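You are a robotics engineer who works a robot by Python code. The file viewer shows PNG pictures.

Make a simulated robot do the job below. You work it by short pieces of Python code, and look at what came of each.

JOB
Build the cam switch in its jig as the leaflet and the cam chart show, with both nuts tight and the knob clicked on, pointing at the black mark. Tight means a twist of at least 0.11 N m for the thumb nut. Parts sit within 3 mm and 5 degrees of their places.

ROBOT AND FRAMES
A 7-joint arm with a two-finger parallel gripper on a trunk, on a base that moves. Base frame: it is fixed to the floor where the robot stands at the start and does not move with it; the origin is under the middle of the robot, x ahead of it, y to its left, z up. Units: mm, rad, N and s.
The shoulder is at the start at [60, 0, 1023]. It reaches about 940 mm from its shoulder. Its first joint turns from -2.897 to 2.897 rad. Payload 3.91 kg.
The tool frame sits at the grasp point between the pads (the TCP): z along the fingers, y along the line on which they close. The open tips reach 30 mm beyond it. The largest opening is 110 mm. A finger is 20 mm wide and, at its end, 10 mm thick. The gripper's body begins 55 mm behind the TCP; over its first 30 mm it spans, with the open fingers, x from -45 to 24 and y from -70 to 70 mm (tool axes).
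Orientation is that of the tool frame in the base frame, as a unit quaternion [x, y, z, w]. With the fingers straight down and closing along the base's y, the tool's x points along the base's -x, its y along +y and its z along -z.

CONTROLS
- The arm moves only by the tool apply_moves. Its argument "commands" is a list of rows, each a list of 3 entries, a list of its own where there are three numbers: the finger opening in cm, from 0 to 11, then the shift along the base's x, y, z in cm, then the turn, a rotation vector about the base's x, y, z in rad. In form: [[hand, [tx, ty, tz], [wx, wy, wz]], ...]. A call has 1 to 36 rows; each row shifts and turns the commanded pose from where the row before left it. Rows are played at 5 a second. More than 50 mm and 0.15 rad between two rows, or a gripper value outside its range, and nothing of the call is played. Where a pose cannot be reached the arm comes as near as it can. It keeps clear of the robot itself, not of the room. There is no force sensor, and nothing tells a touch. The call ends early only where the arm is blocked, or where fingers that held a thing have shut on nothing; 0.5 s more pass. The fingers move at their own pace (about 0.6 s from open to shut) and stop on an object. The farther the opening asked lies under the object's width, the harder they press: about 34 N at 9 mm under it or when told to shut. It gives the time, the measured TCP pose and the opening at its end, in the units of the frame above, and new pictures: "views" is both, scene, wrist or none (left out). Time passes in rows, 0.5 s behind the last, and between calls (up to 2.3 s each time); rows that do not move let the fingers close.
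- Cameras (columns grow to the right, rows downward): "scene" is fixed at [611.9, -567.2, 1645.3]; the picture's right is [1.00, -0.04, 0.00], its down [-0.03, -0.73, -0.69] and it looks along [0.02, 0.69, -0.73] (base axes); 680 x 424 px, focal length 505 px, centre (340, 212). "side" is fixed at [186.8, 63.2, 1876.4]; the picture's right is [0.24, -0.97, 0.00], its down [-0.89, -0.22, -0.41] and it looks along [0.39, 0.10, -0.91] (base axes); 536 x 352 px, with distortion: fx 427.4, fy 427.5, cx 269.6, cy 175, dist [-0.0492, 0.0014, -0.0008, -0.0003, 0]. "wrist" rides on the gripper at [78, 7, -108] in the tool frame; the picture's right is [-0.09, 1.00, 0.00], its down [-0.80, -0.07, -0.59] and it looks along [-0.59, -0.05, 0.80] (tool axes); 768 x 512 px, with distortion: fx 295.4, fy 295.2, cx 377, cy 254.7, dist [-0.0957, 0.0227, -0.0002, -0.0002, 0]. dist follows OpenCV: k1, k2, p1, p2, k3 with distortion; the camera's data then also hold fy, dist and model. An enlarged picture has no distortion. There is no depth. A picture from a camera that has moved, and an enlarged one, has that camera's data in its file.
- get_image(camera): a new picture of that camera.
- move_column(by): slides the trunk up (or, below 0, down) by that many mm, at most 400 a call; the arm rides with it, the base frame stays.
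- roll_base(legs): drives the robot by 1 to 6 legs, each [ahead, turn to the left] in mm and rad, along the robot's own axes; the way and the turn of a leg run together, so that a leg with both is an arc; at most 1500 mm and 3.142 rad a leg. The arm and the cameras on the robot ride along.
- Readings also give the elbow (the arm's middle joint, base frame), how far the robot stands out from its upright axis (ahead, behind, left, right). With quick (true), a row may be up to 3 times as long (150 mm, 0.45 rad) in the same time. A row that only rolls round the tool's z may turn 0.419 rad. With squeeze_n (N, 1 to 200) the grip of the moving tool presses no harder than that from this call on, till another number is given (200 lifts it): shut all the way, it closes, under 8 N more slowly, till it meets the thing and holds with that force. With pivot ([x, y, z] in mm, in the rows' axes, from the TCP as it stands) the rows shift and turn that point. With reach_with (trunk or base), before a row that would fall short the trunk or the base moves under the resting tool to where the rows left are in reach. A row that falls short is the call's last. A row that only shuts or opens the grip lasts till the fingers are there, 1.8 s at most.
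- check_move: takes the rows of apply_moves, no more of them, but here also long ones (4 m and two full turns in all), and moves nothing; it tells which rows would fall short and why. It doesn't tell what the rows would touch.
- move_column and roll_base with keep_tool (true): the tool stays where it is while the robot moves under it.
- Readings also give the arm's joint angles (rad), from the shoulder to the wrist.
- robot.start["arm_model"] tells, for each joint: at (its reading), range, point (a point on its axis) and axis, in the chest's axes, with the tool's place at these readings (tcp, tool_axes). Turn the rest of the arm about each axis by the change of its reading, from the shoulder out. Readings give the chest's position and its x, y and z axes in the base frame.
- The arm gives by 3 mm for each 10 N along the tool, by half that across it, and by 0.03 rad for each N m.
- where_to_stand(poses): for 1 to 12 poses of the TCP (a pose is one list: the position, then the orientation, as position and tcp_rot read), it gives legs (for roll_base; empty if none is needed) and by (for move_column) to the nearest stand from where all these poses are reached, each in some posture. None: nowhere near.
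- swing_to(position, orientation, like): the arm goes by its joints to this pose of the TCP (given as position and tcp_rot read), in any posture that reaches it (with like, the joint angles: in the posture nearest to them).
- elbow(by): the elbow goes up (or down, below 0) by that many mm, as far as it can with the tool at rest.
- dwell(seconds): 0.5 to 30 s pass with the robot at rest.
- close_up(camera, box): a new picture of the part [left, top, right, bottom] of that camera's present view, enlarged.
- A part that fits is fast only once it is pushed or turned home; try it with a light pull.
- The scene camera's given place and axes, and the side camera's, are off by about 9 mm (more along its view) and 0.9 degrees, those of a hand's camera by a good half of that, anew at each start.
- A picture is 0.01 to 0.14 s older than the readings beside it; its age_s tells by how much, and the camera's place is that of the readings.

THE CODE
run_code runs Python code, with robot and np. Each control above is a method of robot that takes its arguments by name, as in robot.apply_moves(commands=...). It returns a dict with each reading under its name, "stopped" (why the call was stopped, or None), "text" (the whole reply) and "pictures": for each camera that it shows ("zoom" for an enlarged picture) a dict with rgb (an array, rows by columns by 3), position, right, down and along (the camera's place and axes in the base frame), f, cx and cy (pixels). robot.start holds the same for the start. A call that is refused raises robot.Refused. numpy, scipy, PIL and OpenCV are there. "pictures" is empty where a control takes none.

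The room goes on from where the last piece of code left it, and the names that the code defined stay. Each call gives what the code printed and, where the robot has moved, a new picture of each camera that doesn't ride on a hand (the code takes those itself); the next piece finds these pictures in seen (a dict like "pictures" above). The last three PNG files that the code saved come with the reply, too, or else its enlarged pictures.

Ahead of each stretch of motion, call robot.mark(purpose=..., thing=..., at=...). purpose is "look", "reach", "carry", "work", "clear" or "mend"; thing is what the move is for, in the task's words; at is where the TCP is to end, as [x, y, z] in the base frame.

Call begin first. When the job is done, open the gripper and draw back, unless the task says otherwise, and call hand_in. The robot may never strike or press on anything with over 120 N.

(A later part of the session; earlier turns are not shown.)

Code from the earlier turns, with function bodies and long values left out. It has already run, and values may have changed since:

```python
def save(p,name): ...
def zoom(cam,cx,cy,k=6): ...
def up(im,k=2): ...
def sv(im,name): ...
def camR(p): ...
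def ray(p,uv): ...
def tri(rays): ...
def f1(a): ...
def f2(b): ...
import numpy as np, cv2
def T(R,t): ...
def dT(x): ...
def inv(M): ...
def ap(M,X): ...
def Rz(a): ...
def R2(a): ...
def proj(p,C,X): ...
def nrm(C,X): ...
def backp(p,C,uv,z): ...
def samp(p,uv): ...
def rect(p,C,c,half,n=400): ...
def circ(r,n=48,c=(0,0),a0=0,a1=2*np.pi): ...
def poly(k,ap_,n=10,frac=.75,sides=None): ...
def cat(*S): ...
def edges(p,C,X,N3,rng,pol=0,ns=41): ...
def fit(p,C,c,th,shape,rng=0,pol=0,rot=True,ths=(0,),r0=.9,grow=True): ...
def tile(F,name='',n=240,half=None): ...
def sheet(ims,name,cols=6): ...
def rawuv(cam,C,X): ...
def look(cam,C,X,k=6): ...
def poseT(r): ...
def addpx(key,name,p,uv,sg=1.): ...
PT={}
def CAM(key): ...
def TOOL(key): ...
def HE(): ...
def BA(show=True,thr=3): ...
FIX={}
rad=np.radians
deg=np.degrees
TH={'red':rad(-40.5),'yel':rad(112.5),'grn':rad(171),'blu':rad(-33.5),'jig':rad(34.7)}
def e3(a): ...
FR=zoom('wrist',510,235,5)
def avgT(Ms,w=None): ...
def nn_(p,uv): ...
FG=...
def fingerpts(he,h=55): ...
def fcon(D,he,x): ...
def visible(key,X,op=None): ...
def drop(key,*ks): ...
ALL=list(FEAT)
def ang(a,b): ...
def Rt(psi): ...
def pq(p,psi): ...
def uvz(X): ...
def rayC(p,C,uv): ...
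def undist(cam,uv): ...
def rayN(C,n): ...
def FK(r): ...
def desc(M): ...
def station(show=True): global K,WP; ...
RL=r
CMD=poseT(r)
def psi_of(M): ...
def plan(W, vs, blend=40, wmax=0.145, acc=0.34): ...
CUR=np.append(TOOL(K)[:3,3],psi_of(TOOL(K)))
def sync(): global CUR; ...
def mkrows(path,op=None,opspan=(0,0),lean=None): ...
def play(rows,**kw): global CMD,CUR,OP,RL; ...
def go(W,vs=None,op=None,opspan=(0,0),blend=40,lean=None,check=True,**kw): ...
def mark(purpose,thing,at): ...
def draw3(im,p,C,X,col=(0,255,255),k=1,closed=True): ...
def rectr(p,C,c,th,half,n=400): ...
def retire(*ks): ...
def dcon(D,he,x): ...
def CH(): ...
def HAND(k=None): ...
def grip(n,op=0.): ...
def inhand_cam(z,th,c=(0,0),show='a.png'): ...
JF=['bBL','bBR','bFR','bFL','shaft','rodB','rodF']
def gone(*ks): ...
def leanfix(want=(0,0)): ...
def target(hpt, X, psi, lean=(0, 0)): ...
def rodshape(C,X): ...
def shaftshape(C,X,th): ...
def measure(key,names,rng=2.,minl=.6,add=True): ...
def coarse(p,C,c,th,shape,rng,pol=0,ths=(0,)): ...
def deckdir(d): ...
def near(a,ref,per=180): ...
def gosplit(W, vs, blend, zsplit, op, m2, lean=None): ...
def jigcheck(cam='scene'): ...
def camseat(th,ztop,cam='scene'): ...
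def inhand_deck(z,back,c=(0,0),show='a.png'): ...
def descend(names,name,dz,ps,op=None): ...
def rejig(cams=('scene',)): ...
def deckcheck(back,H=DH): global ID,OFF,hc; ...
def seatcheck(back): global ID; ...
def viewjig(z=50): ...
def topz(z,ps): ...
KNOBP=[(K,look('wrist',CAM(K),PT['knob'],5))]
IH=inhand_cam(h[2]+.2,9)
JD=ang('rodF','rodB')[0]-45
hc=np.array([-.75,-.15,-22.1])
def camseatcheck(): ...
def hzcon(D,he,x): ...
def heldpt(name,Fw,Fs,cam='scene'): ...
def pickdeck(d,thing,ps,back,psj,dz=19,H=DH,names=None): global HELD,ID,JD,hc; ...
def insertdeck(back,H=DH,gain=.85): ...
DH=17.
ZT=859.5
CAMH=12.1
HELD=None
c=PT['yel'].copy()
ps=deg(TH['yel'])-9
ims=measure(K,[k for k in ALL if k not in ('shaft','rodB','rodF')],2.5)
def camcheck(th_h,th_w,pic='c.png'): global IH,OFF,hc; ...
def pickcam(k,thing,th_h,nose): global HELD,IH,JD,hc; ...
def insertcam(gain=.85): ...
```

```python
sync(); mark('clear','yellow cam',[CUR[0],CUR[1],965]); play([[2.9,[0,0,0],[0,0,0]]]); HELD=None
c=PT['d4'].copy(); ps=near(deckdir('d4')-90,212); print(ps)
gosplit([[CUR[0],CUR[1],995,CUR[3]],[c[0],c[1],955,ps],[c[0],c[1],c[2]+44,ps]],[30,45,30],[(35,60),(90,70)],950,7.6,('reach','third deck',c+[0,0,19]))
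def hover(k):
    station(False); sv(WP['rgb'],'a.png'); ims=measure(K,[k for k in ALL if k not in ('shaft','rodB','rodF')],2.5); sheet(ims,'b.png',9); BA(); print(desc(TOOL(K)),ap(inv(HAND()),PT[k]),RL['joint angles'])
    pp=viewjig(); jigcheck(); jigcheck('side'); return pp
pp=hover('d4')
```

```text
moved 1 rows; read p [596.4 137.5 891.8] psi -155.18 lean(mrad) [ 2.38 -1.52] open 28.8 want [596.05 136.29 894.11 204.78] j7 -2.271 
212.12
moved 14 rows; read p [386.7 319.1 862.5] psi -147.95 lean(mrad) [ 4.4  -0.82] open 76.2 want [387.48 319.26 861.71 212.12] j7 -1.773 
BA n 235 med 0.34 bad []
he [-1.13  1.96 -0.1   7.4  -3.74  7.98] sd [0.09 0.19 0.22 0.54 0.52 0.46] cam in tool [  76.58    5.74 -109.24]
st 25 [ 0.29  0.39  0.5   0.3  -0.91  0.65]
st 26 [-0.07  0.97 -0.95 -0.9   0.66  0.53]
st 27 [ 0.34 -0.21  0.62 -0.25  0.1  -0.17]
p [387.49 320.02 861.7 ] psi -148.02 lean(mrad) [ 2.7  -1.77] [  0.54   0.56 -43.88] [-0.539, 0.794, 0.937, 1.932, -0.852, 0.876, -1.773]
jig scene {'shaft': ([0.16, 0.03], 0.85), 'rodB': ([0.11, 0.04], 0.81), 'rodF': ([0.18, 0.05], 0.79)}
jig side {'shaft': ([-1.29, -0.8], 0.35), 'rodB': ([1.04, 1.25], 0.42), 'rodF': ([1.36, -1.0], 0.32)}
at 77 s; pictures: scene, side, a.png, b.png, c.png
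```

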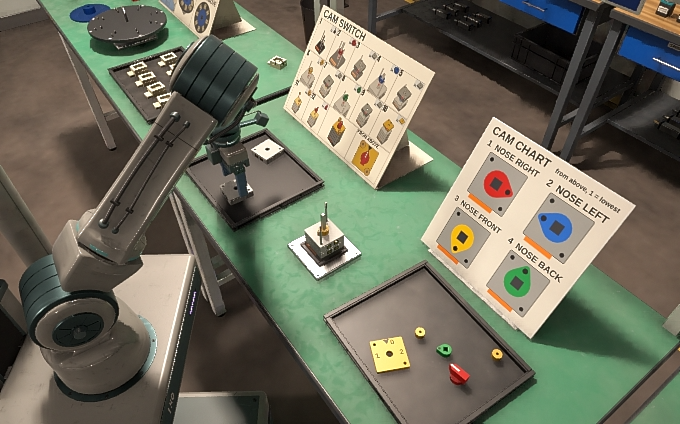

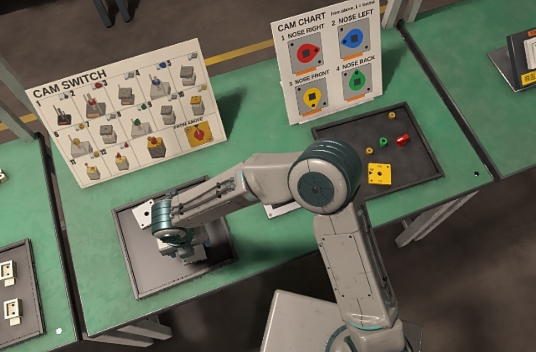

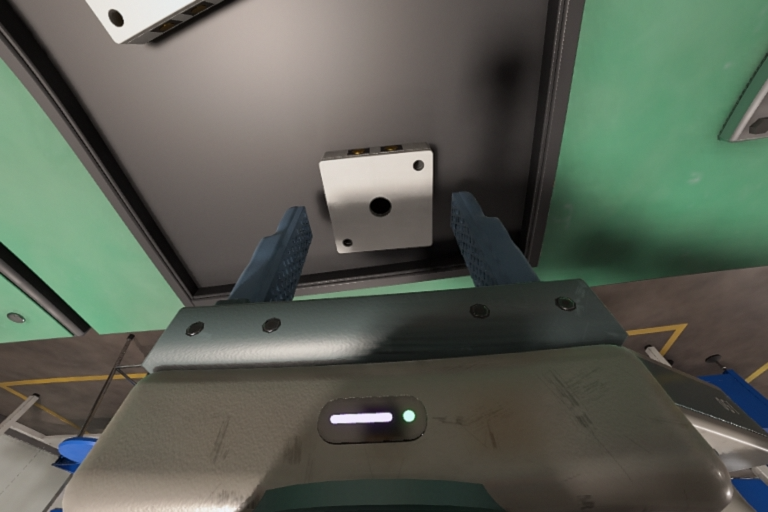

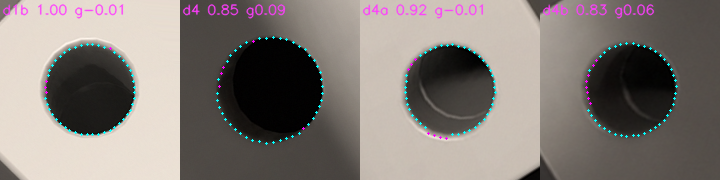

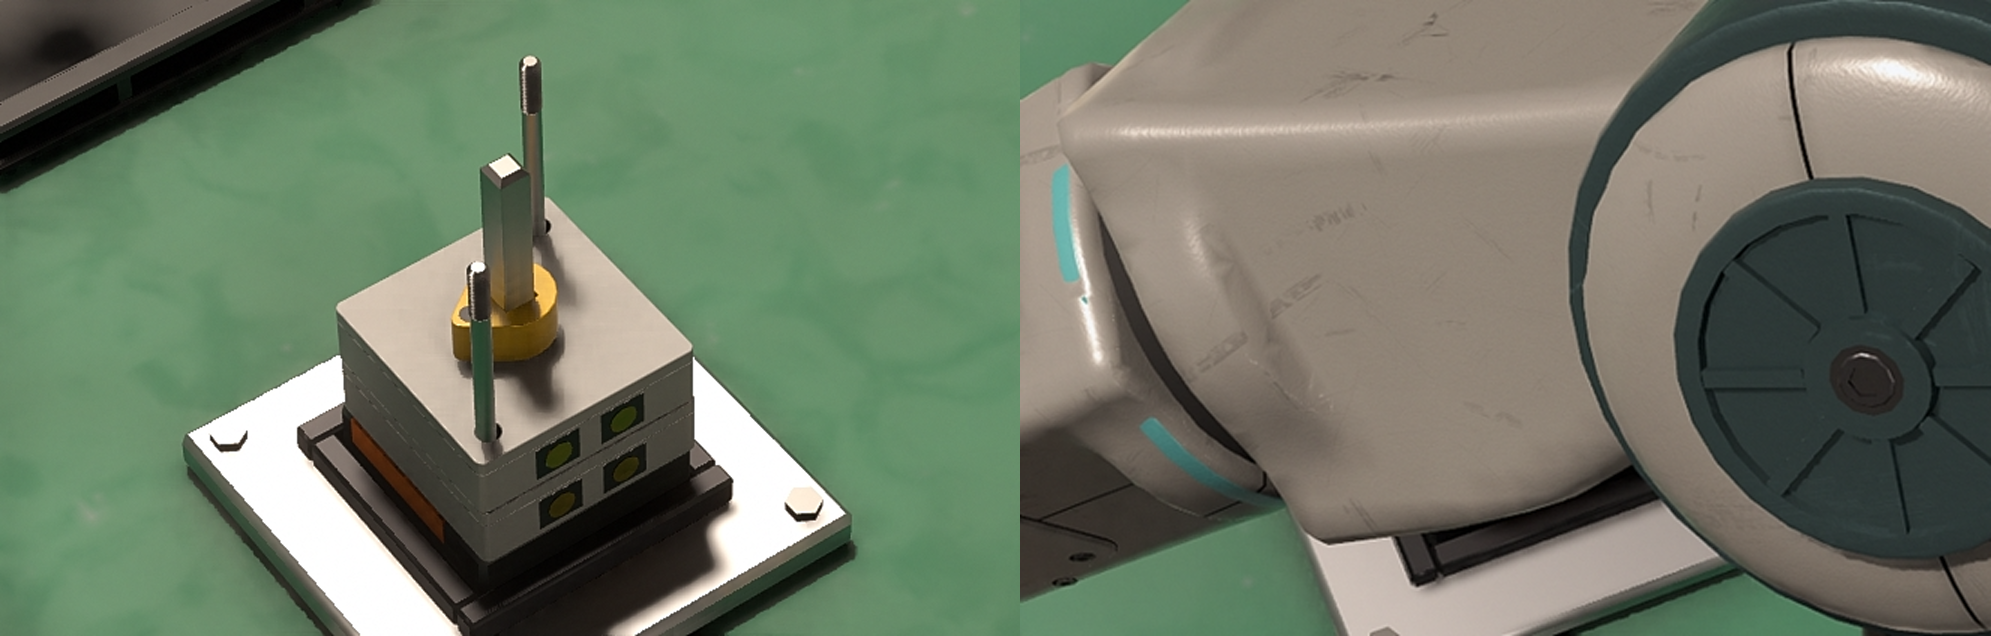

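```python
rejig(); pickdeck('d4','third deck',near(deckdir('d4')-90,212),90,124,H=DH)
```

```text
jig moved {'shaft': [0.16, 0.04, -0.0], 'rodB': [0.11, 0.06, -0.0], 'rodF': [0.18, 0.04, 0.0]} dir 34.41
moved 5 rows; read p [387.9 318.6 836.1] psi -147.48 lean(mrad) [ 1.12 -3.84] open 76.2 want [387.45 319.18 836.82 212.15] j7 -1.749 
BA n 241 med 0.35 bad []
he [-1.13  1.97 -0.11  7.46 -3.75  8.03] sd [0.09 0.19 0.22 0.54 0.52 0.46] cam in tool [  76.59    5.74 -109.25]
st 26 [-0.09  0.96 -0.95 -0.88  0.65  0.5 ]
st 27 [ 0.31 -0.22  0.61 -0.19 -0.02 -0.31]
st 28 [ 0.2   0.2   0.05 -0.41  0.4   1.53]
p [387.53 318.48 836.44] psi -147.59 lean(mrad) [ 1.39 -3.41] [ -0.29  -0.71 -18.61]
moved 1 rows; read p [388.2 317.  838.3] psi -147.48 lean(mrad) [-3.04  3.28] open 59.6 want [387.45 319.18 836.82 212.15] j7 -1.749 
in hand [ -0.67  -0.09 -18.61] mid [-0.58 -0.07] back 90.12 L 63.44 -> z -19.02 [0.83, 0.93, 0.92] outline [-0.7  -0.08] 89.92 g -0.14 inl 0.85
in hand [ -0.45  -0.12 -18.95] mid [-0.39 -0.06] back 90.12 L 63.64 -> z -18.94 [0.88, 0.97, 0.89] outline [-0.51 -0.1 ] 89.93 g -0.06 inl 0.83
moved 17 rows; read p [594.1 134.8 953.8] psi 124.05 lean(mrad) [ 4.47 -0.11] open 59.6 want [594.8  136.02 954.33 124.3 ] j7 -1.194 
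in hand [ -0.42  -0.13 -18.95] mid [-0.32 -0.31] back 90.13 L 63.65 -> z -18.93 [0.71, 0.96, 0.86] outline [-0.32 -0.05] 89.91 g -0.24 inl 0.83
scene a vs pred [-0.28 -0.37]
scene b vs pred [-0.09 -0.11]
BA n 247 med 0.34 bad []
he [-1.12  2.03 -0.19  7.39 -3.82  8.02] sd [0.09 0.18 0.21 0.53 0.52 0.45] cam in tool [  76.58    5.75 -109.35]
st 27 [ 0.32 -0.21  0.61 -0.2   0.01 -0.33]
st 28 [ 0.21  0.21  0.05 -0.41  0.4   1.55]
st 29 [-0.35 -0.09  0.1   1.2  -0.65  0.28]
held a [-22.82  22.38 -19.16]
held b [ 22.2  -22.6  -18.92]
OFF [-0.26 -0.41  3.77 -0.25] p [594.47 135.52 953.7 ] psi 124.04 lean(mrad) [4.27 2.11] err [-1.15 -0.67 -0.47] [-0.026, 0.447, 0.747, 1.957, -0.393, 0.883, -1.194]
at 83 s; pictures: scene, side, a.png, b.png, c.png
```

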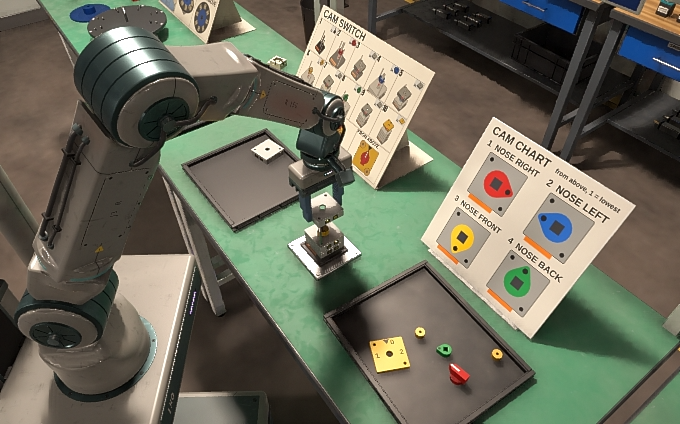

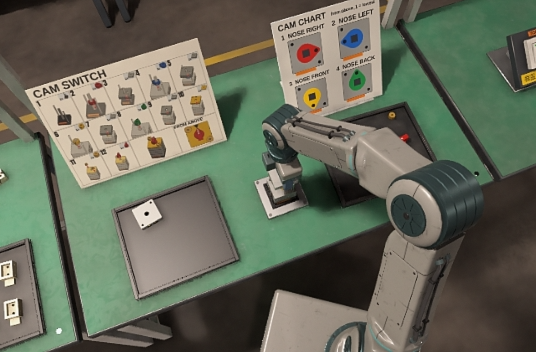

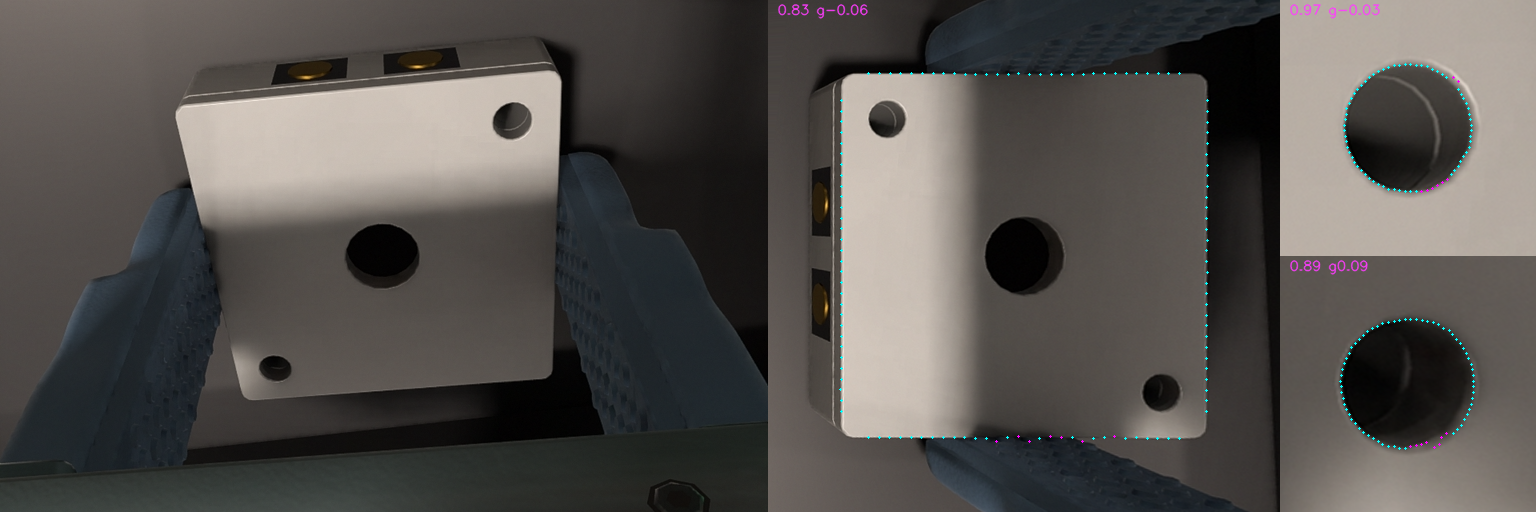

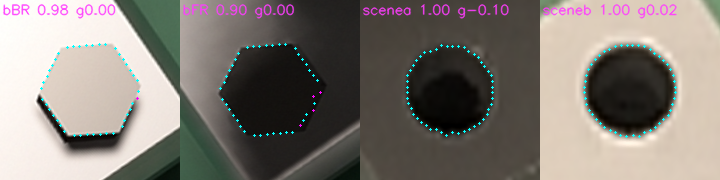

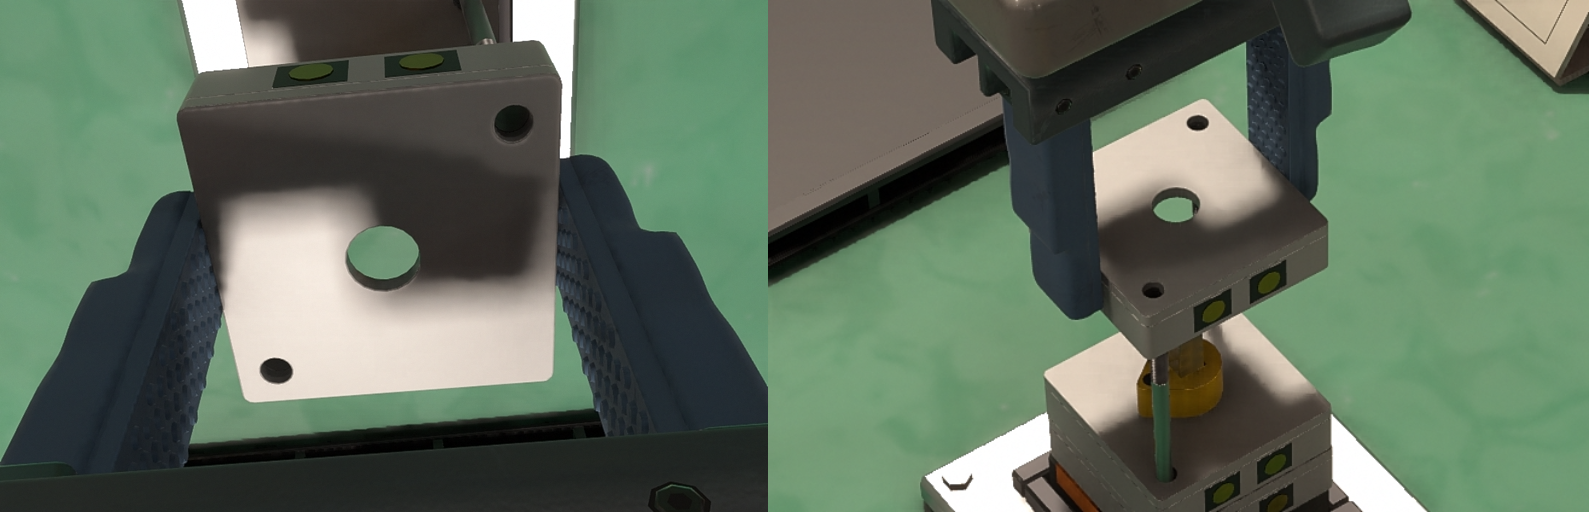

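```python
insertdeck(90,H=DH)
```

```text
moved 5 rows; read p [594.  135.6 945.7] psi 124.56 lean(mrad) [3.63 2.61] open 59.6 want [594.7  135.87 944.93 124.25] j7 -1.176 
in hand [ -0.36  -0.14 -18.95] mid [-0.27 -0.2 ] back 90.16 L 63.73 -> z -18.77 [0.76, 0.97, 0.88] outline [-0.25 -0.06] 89.91 g -0.21 inl 0.85
scene a vs pred [-0.03 -0.13]
scene b vs pred [0.14 0.03]
BA n 253 med 0.33 bad []
he [-1.12  2.03 -0.21  7.42 -3.8   8.04] sd [0.09 0.18 0.2  0.52 0.51 0.45] cam in tool [  76.59    5.75 -109.37]
st 28 [ 0.2   0.2   0.05 -0.41  0.4   1.53]
st 29 [-0.38 -0.1   0.11  1.22 -0.66  0.32]
st 30 [ 0.31  0.06 -0.08 -0.28  0.3  -0.18]
held a [-22.91  22.36 -19.06]
held b [ 22.15 -22.6  -18.85]
OFF [ 0.18 -0.11 -4.62  0.33] p [594.94 135.77 945.33] psi 124.60 lean(mrad) [3.94 2.36] err [-0.91 -0.77 -0.08] [-0.017, 0.469, 0.763, 1.962, -0.424, 0.869, -1.176]
moved 7 rows; read p [594.7 135.5 896.6] psi 124.05 lean(mrad) [ 3.53 -1.88] open 59.6 want [594.83 135.84 895.45 124.4 ] j7 -1.098 
in hand [ -0.43   0.   -18.95] mid [-0.41 -0.28] back 90.09 L 63.60 -> z -19.03 [0.57, 0.75, 0.75] outline [-0.39 -0.06] 89.95 g -0.13 inl 0.57
p [595.12 136.33 895.92] psi 124.13 lean(mrad) [4.09 0.06] err [-0.62 -0.28  0.39] top [595.55 136.02 876.97]
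at 86 s; pictures: scene, side, b.png, c.png
```

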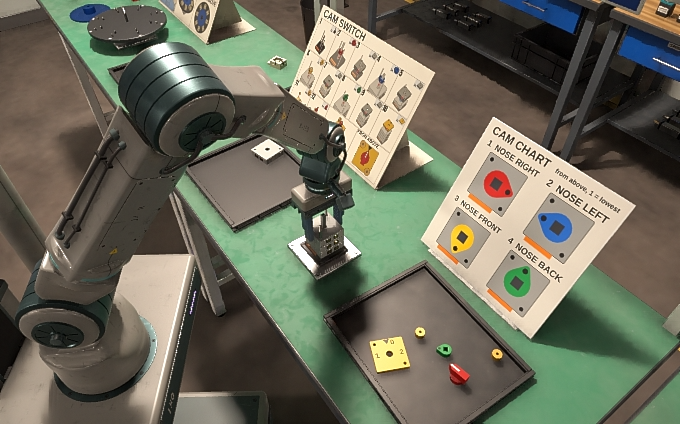

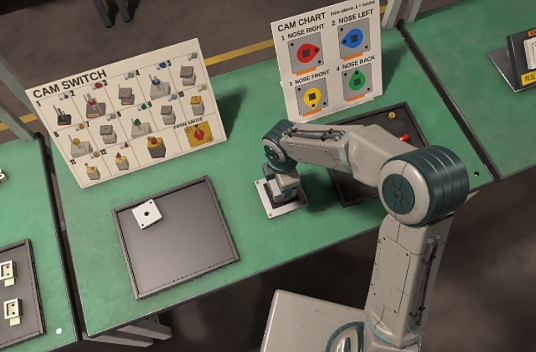

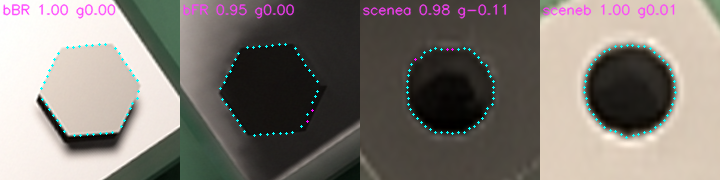

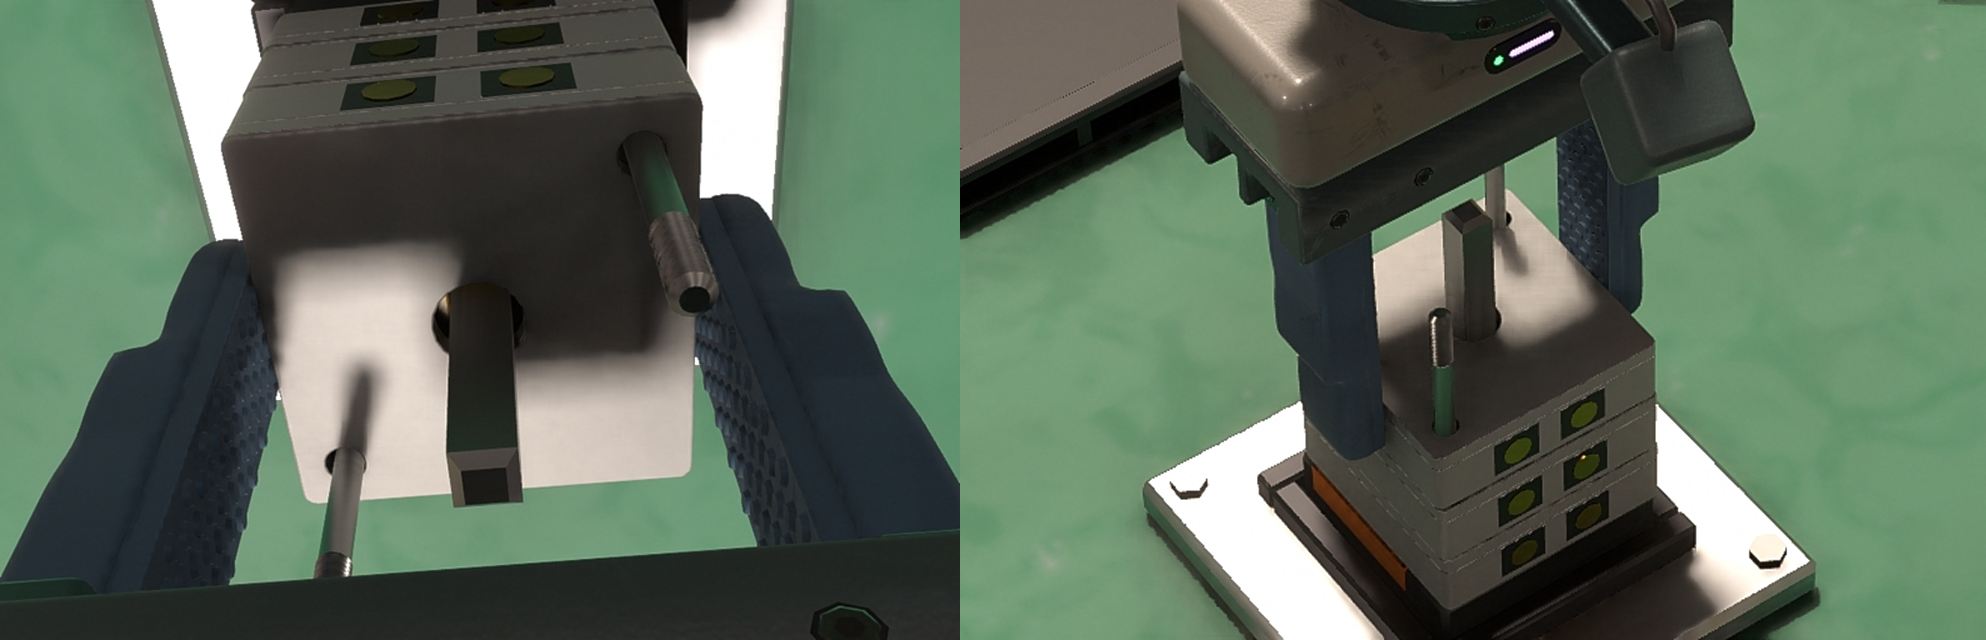

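```python
he=HE()
for uv in [(370,70),(500,68),(640,230),(745,243),(900,420),(1150,670)]:
    d=he[:3,:3]@np.append(nn_(FR,np.array(uv)/1.5),1); print(uv,he[:3,3]+d*(9-he[0,3])/d[0])
k0,pk=KNOBP[0]; ims=[]
ps_=look('scene',CAM('scene'),PT['knob'],6)
for pp_,C in ((pk,CAM(k0)),(FIX['side','knob'],CAM('side')),(ps_,CAM('scene'))):
    ims.append(rectr(pp_,C,PT['knob'],rad(133),40,640))
sheet(ims,'a.png'); print(PT['knob'],PT['grn'],PT['nut1'],PT['nut2'],PT['plate'])
sv(np.hstack([pk['rgb'],cv2.resize(up(ps_['rgb'],1),(821,512))]),'b.png')
```

```text
(370, 70) [ 9.   56.55 34.59]
(500, 68) [ 9.   65.45 32.95]
(640, 230) [ 9.   65.41  7.68]
(745, 243) [ 9.   70.72  4.98]
(900, 420) [  9.    70.12 -15.16]
(1150, 670) [  9.    70.78 -36.39]
[ 823.56 -159.21  827.19] [ 811.43 -110.53  813.08] [769.96 -75.84 816.18] [ 900.39 -123.9   816.17] [ 710.27 -114.42  808.96]
at 86 s; pictures: a.png, b.png
```

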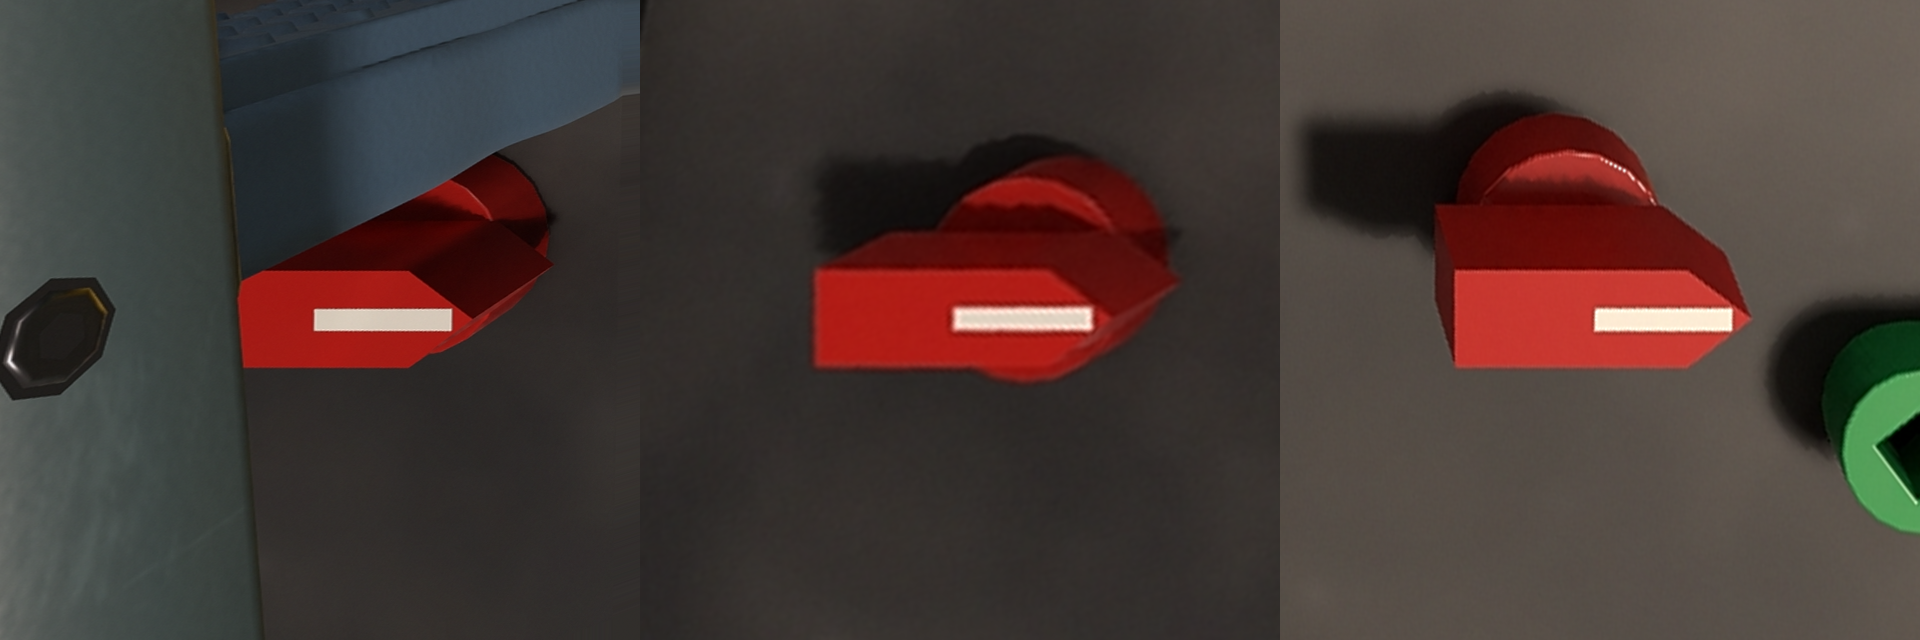

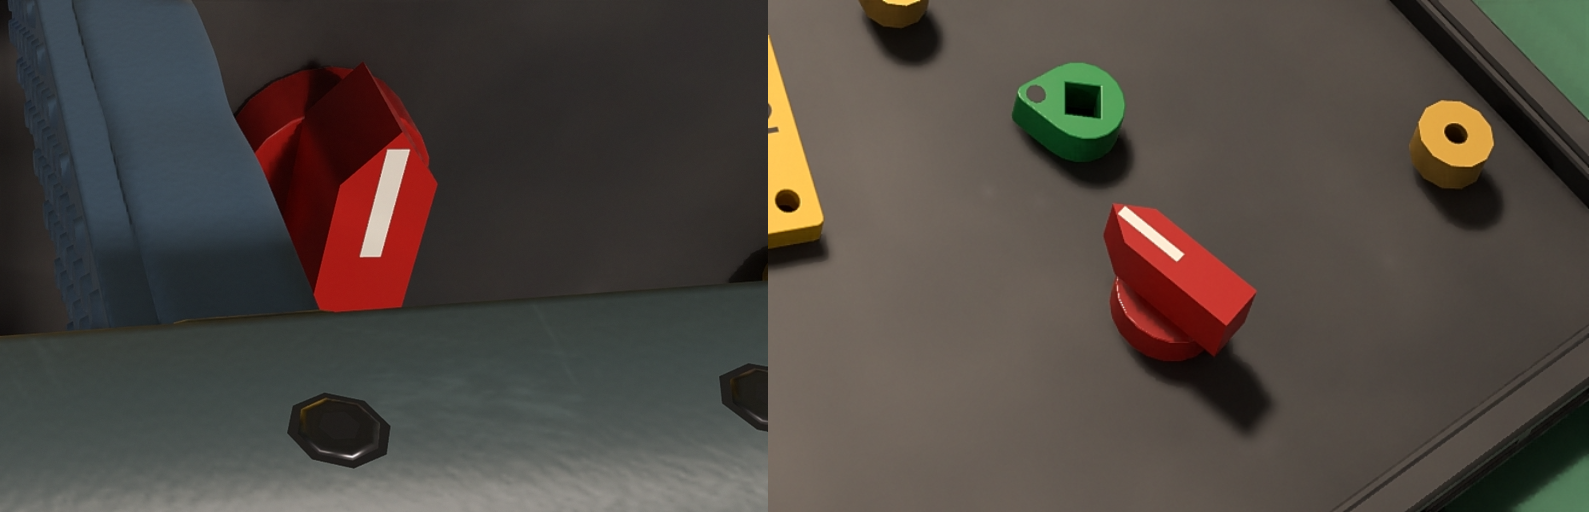

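```python
ZT=876.5
sync(); mark('clear','third deck',[CUR[0],CUR[1],965]); play([[7.0,[0,0,0],[0,0,0]]]); HELD=None
c=PT['grn'].copy(); ps=deg(TH['grn'])-9
gosplit([[CUR[0],CUR[1],995,CUR[3]],[c[0],c[1],960,ps],[c[0],c[1],c[2]+44,ps]],[30,45,30],[(35,60),(80,60)],965,2.9,('reach','green cam',c+[0,0,22]))
pp=hover('grn')
PF=look('wrist',CH(),np.array([0,0,-30.]),6); sv(up(PF['rgb'],2),'a.png')
```

```text
moved 1 rows; read p [594.8 135.8 896.1] psi 124.05 lean(mrad) [ 3.53 -1.88] open 69.7 want [595.12 136.33 895.92 124.13] j7 -1.096 
moved 15 rows; read p [ 812.  -111.3  855.5] psi 161.70 lean(mrad) [2.61 3.63] open 29.3 want [ 811.43 -110.53  857.08  161.5 ] j7 -2.342 
BA n 259 med 0.33 bad []
he [-1.13  2.04 -0.22  7.38 -3.82  8.05] sd [0.09 0.17 0.19 0.51 0.5  0.44] cam in tool [  76.59    5.75 -109.39]
st 30 [ 0.34  0.09 -0.09 -0.35  0.31 -0.13]
st 31 [-0.09 -0.57  0.33  0.79 -0.34 -0.65]
st 32 [-0.08 -0.21 -0.21  0.3  -0.22  0.08]
p [ 811.57 -110.88  856.09] psi 161.64 lean(mrad) [2.22 5.29] [  0.24  -0.   -43.05] [0.405, 0.911, 0.703, 1.503, -0.661, 0.972, -2.342]
jig scene {'shaft': ([0.06, 0.01], 0.86), 'rodB': ([0.01, 0.05], 0.78), 'rodF': ([0.03, -0.01], 0.82)}
jig side {'shaft': ([0.05, 0.09], 0.96), 'rodB': ([0.25, 0.16], 0.75), 'rodF': ([0.17, 0.13], 0.69)}
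at 91 s; pictures: scene, side, b.png, c.png, a.png
```

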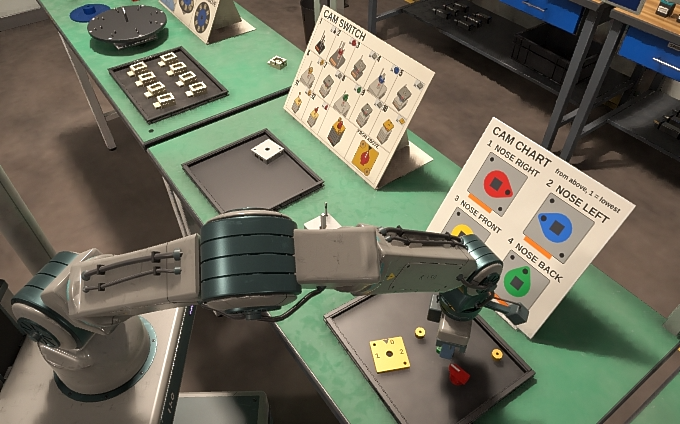

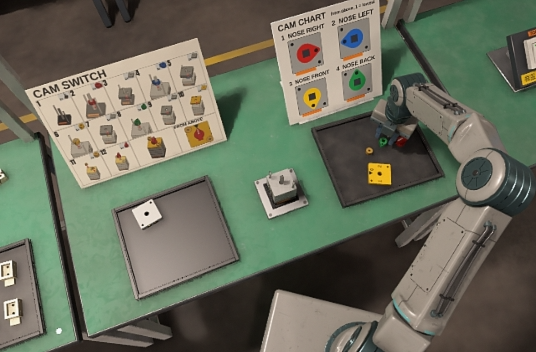

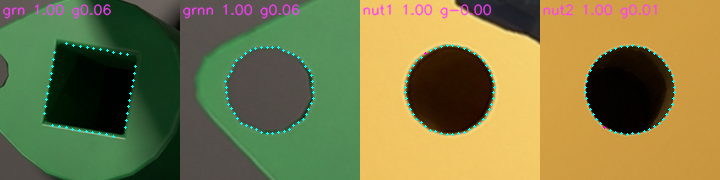

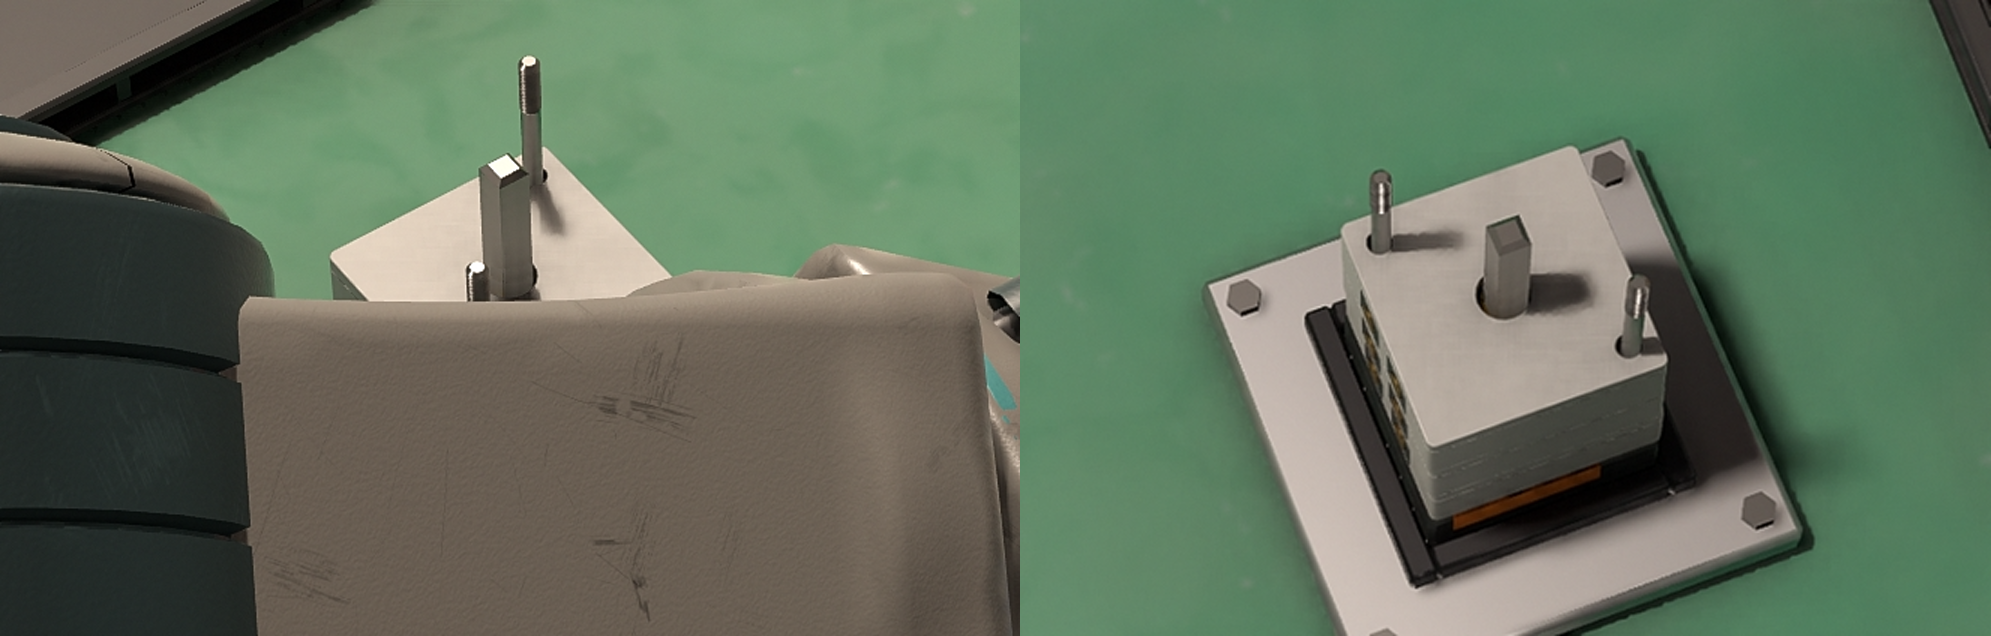

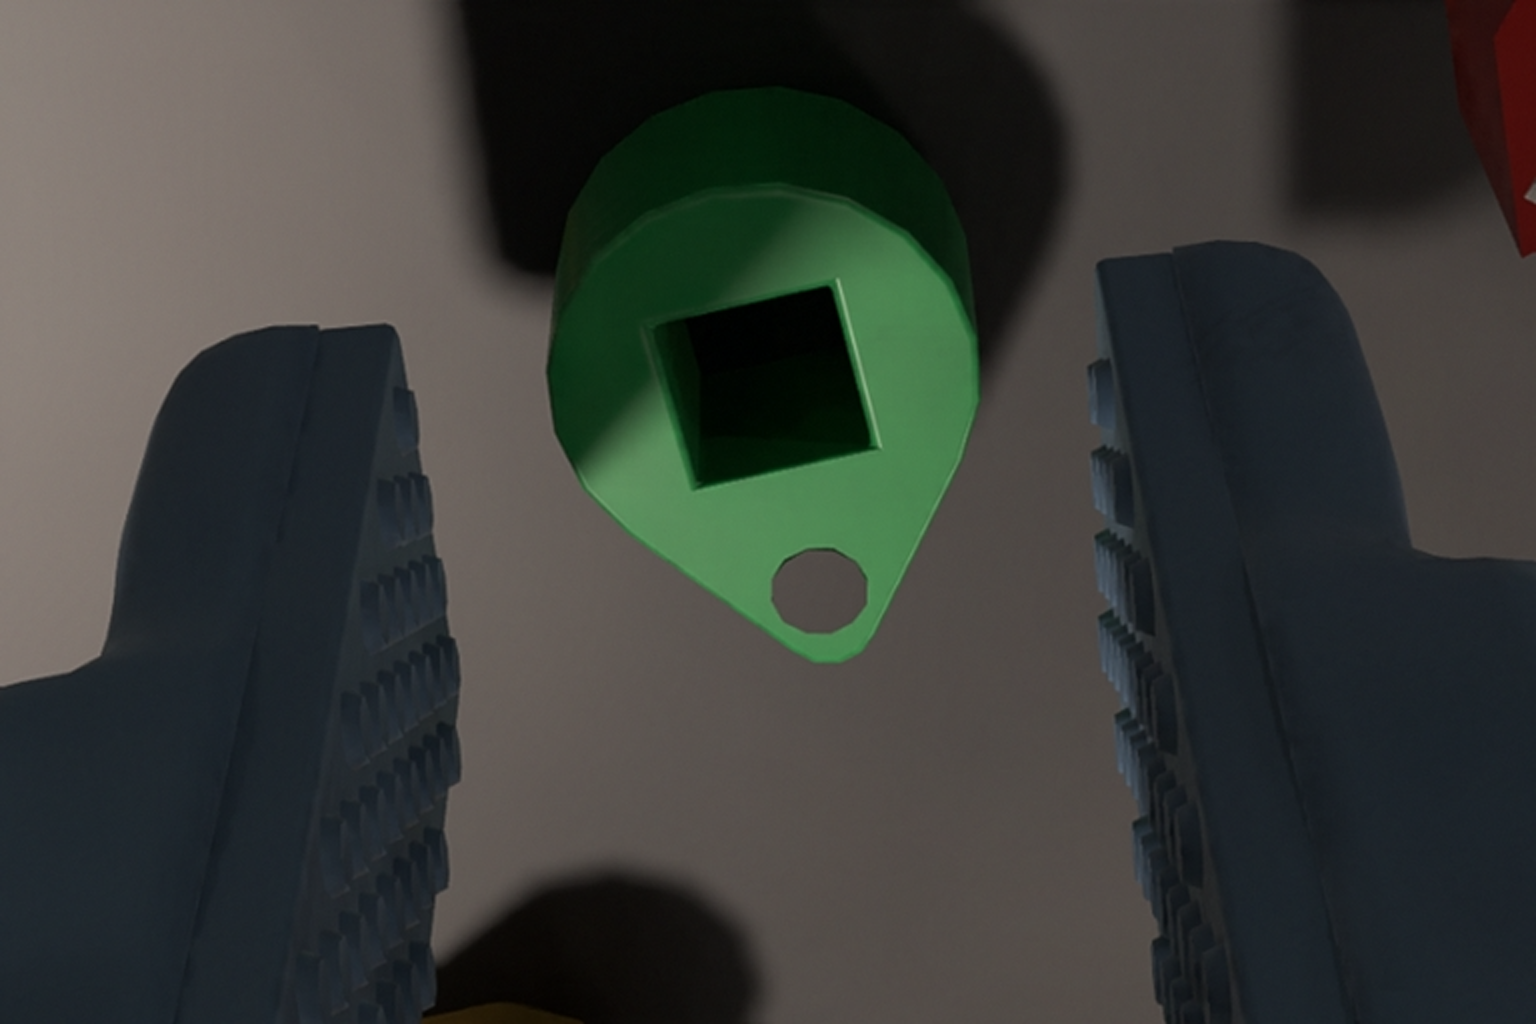

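```python
he=HE()
def atz(n,z): d=he[:3,:3]@np.append(n,1); return he[:3,3]+d*(z-he[2,3])/d[2]
for z in (30,31,32):
    l,r_=atz(FG[0],z),atz(FG[2],z); l2,r2=atz(nn_(PF,np.array([395,323])/2),z),atz(nn_(PF,np.array([1097,262])/2),z); print(z,l,r_,l2,r2,(r_-l-r2+l2)[1],109.7-29.3)
KNOBP.append((K,look('wrist',CAM(K),PT['knob'],5))); NUTP=[(K,k,look('wrist',CAM(K),PT[k],6)) for k in ('nut1','nut2')]
rejig(); pickcam('grn','green cam',9,0)
```

```text
30 [ 11.06 -54.81  30.  ] [11.14 54.94 30.  ] [ 11.06 -15.23  30.  ] [10.97 15.25 30.  ] 79.26654787286816 80.4
31 [ 10.59 -55.24  31.  ] [10.68 55.29 31.  ] [ 10.59 -15.38  31.  ] [10.5  15.31 31.  ] 79.83522297956375 80.4
32 [ 10.12 -55.68  32.  ] [10.21 55.64 32.  ] [ 10.12 -15.53  32.  ] [10.03 15.38 32.  ] 80.40389808625932 80.4
jig moved {'shaft': [0.05, 0.02, -0.0], 'rodB': [0.02, 0.02, 0.0], 'rodF': [0.04, 0.0, -0.0]} dir 34.43000000000001
moved 4 rows; read p [ 811.9 -110.8  836. ] psi 161.70 lean(mrad) [ 1.66 -2.29] open 29.3 want [ 811.43 -110.57  835.05  161.5 ] j7 -2.313 
BA n 265 med 0.32 bad []
he [-1.11  2.02 -0.22  7.33 -3.9   8.11] sd [0.09 0.17 0.19 0.51 0.49 0.43] cam in tool [  76.61    5.76 -109.38]
st 31 [-0.1  -0.56  0.33  0.79 -0.36 -0.68]
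st 32 [-0.13 -0.22 -0.2   0.28 -0.23 -0.22]
st 33 [0.25 0.   0.04 0.03 0.05 1.23]
p [ 811.55 -110.62  835.78] psi 161.63 lean(mrad) [ 0.58 -3.28] [  0.18  -0.07 -22.73]
moved 1 rows; read p [ 811.8 -110.6  836. ] psi 161.70 lean(mrad) [ 1.66 -2.29] open 19.9 want [ 811.43 -110.57  835.05  161.5 ] j7 -2.313 
in hand [ -0.     0.04 -22.73] th 8.79 g 0.108 inl 1.00 dot 8.09 11.60
moved 21 rows; read p [594.7 135.2 953.1] psi 25.29 lean(mrad) [-0.88  3.9 ] open 19.9 want [595.2  135.66 951.78  25.64] j7 0.349 
in hand [ -0.06  -0.09 -22.73] th 8.47 g -0.006 inl 0.98 dot 8.58 11.73
pred [ 0.46  0.1  17.02] scene [-1.21 -1.8  17.02] 31.288292954003957 0.4
dot [-0.92 -1.12  0.  ] 0.375
BA n 269 med 0.34 bad []
he [-1.12  2.01 -0.22  7.23 -3.88  8.11] sd [0.09 0.17 0.19 0.49 0.49 0.43] cam in tool [  76.62    5.76 -109.37]
st 32 [-0.12 -0.21 -0.2   0.28 -0.22 -0.22]
st 33 [0.26 0.01 0.04 0.03 0.05 1.24]
st 34 [-0.24  0.13  0.32 -0.29 -0.98 -0.64]
OFF [ 0.46  0.17  4.92 -0.72] p [595.62 135.79 952.19] psi 25.25 lean(mrad) [1.68 5.87] err [ 0.07 -0.55  0.55] [-0.3, 0.379, 0.394, 1.955, -0.187, 0.838, 0.349]
at 97 s; pictures: scene, side, a.png, b.png, c.png
```

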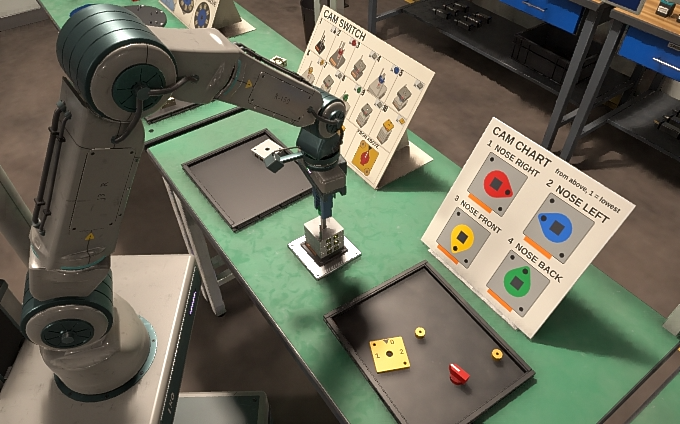

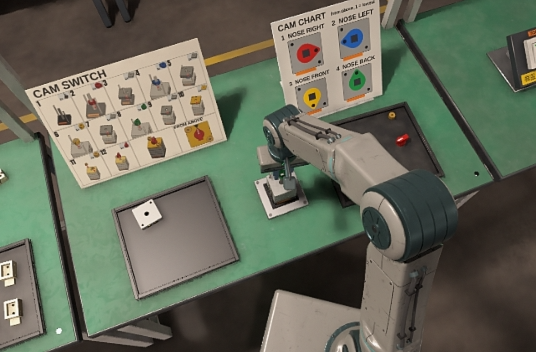

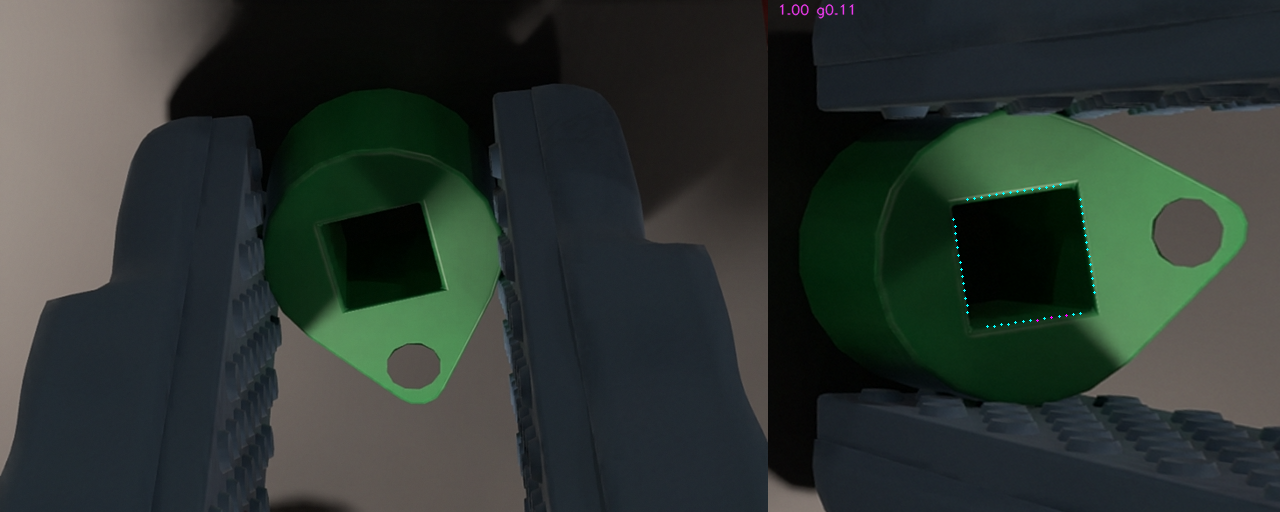

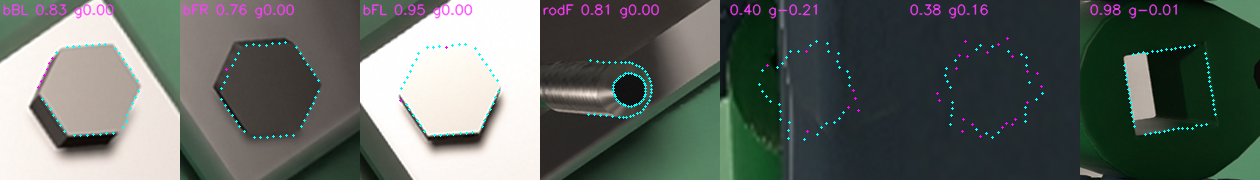

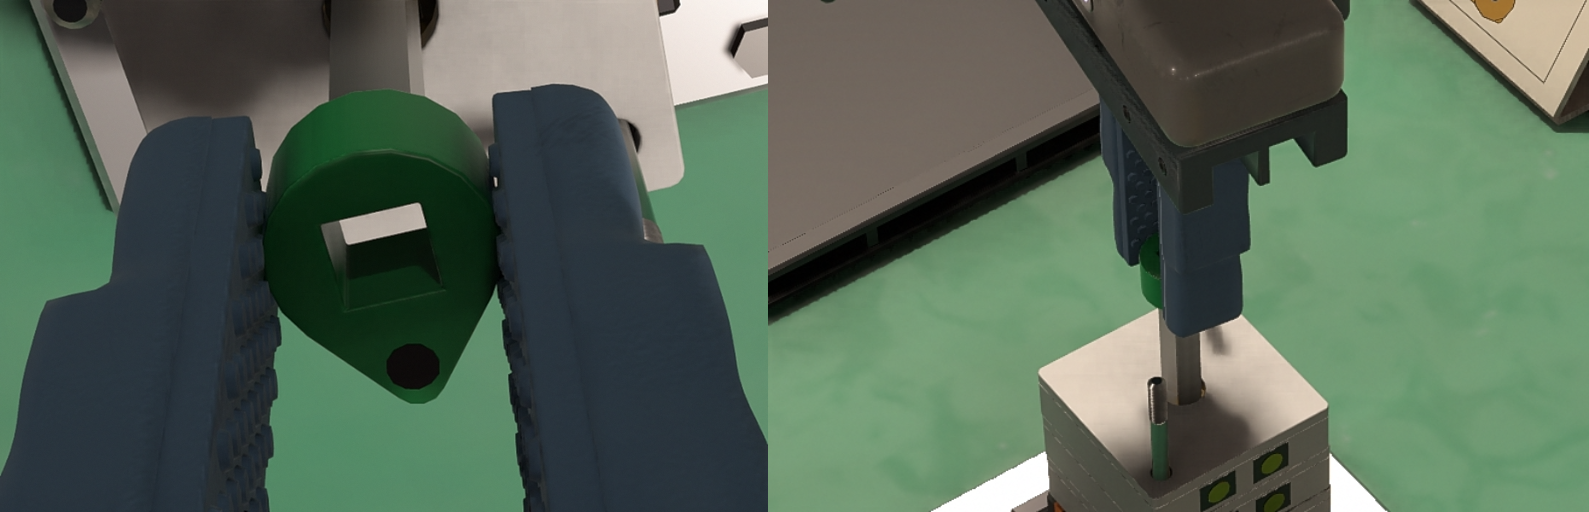

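```python
TIP=32.; insertcam()
```

```text
moved 8 rows; read p [596.9 136.2 910.4] psi 25.77 lean(mrad) [-0.89  3.9 ] open 19.9 want [595.23 135.64 911.43  25.86] j7 0.374 
p [595.54 136.05 910.81] psi 25.81 lean(mrad) [-0.03  5.57] err [ 0.38 -0.14 -0.07] top [595.52 136.21 888.08] [-0.325, 0.449, 0.368, 1.99, -0.229, 0.738, 0.374]
at 99 s; pictures: scene, side, c.png
```

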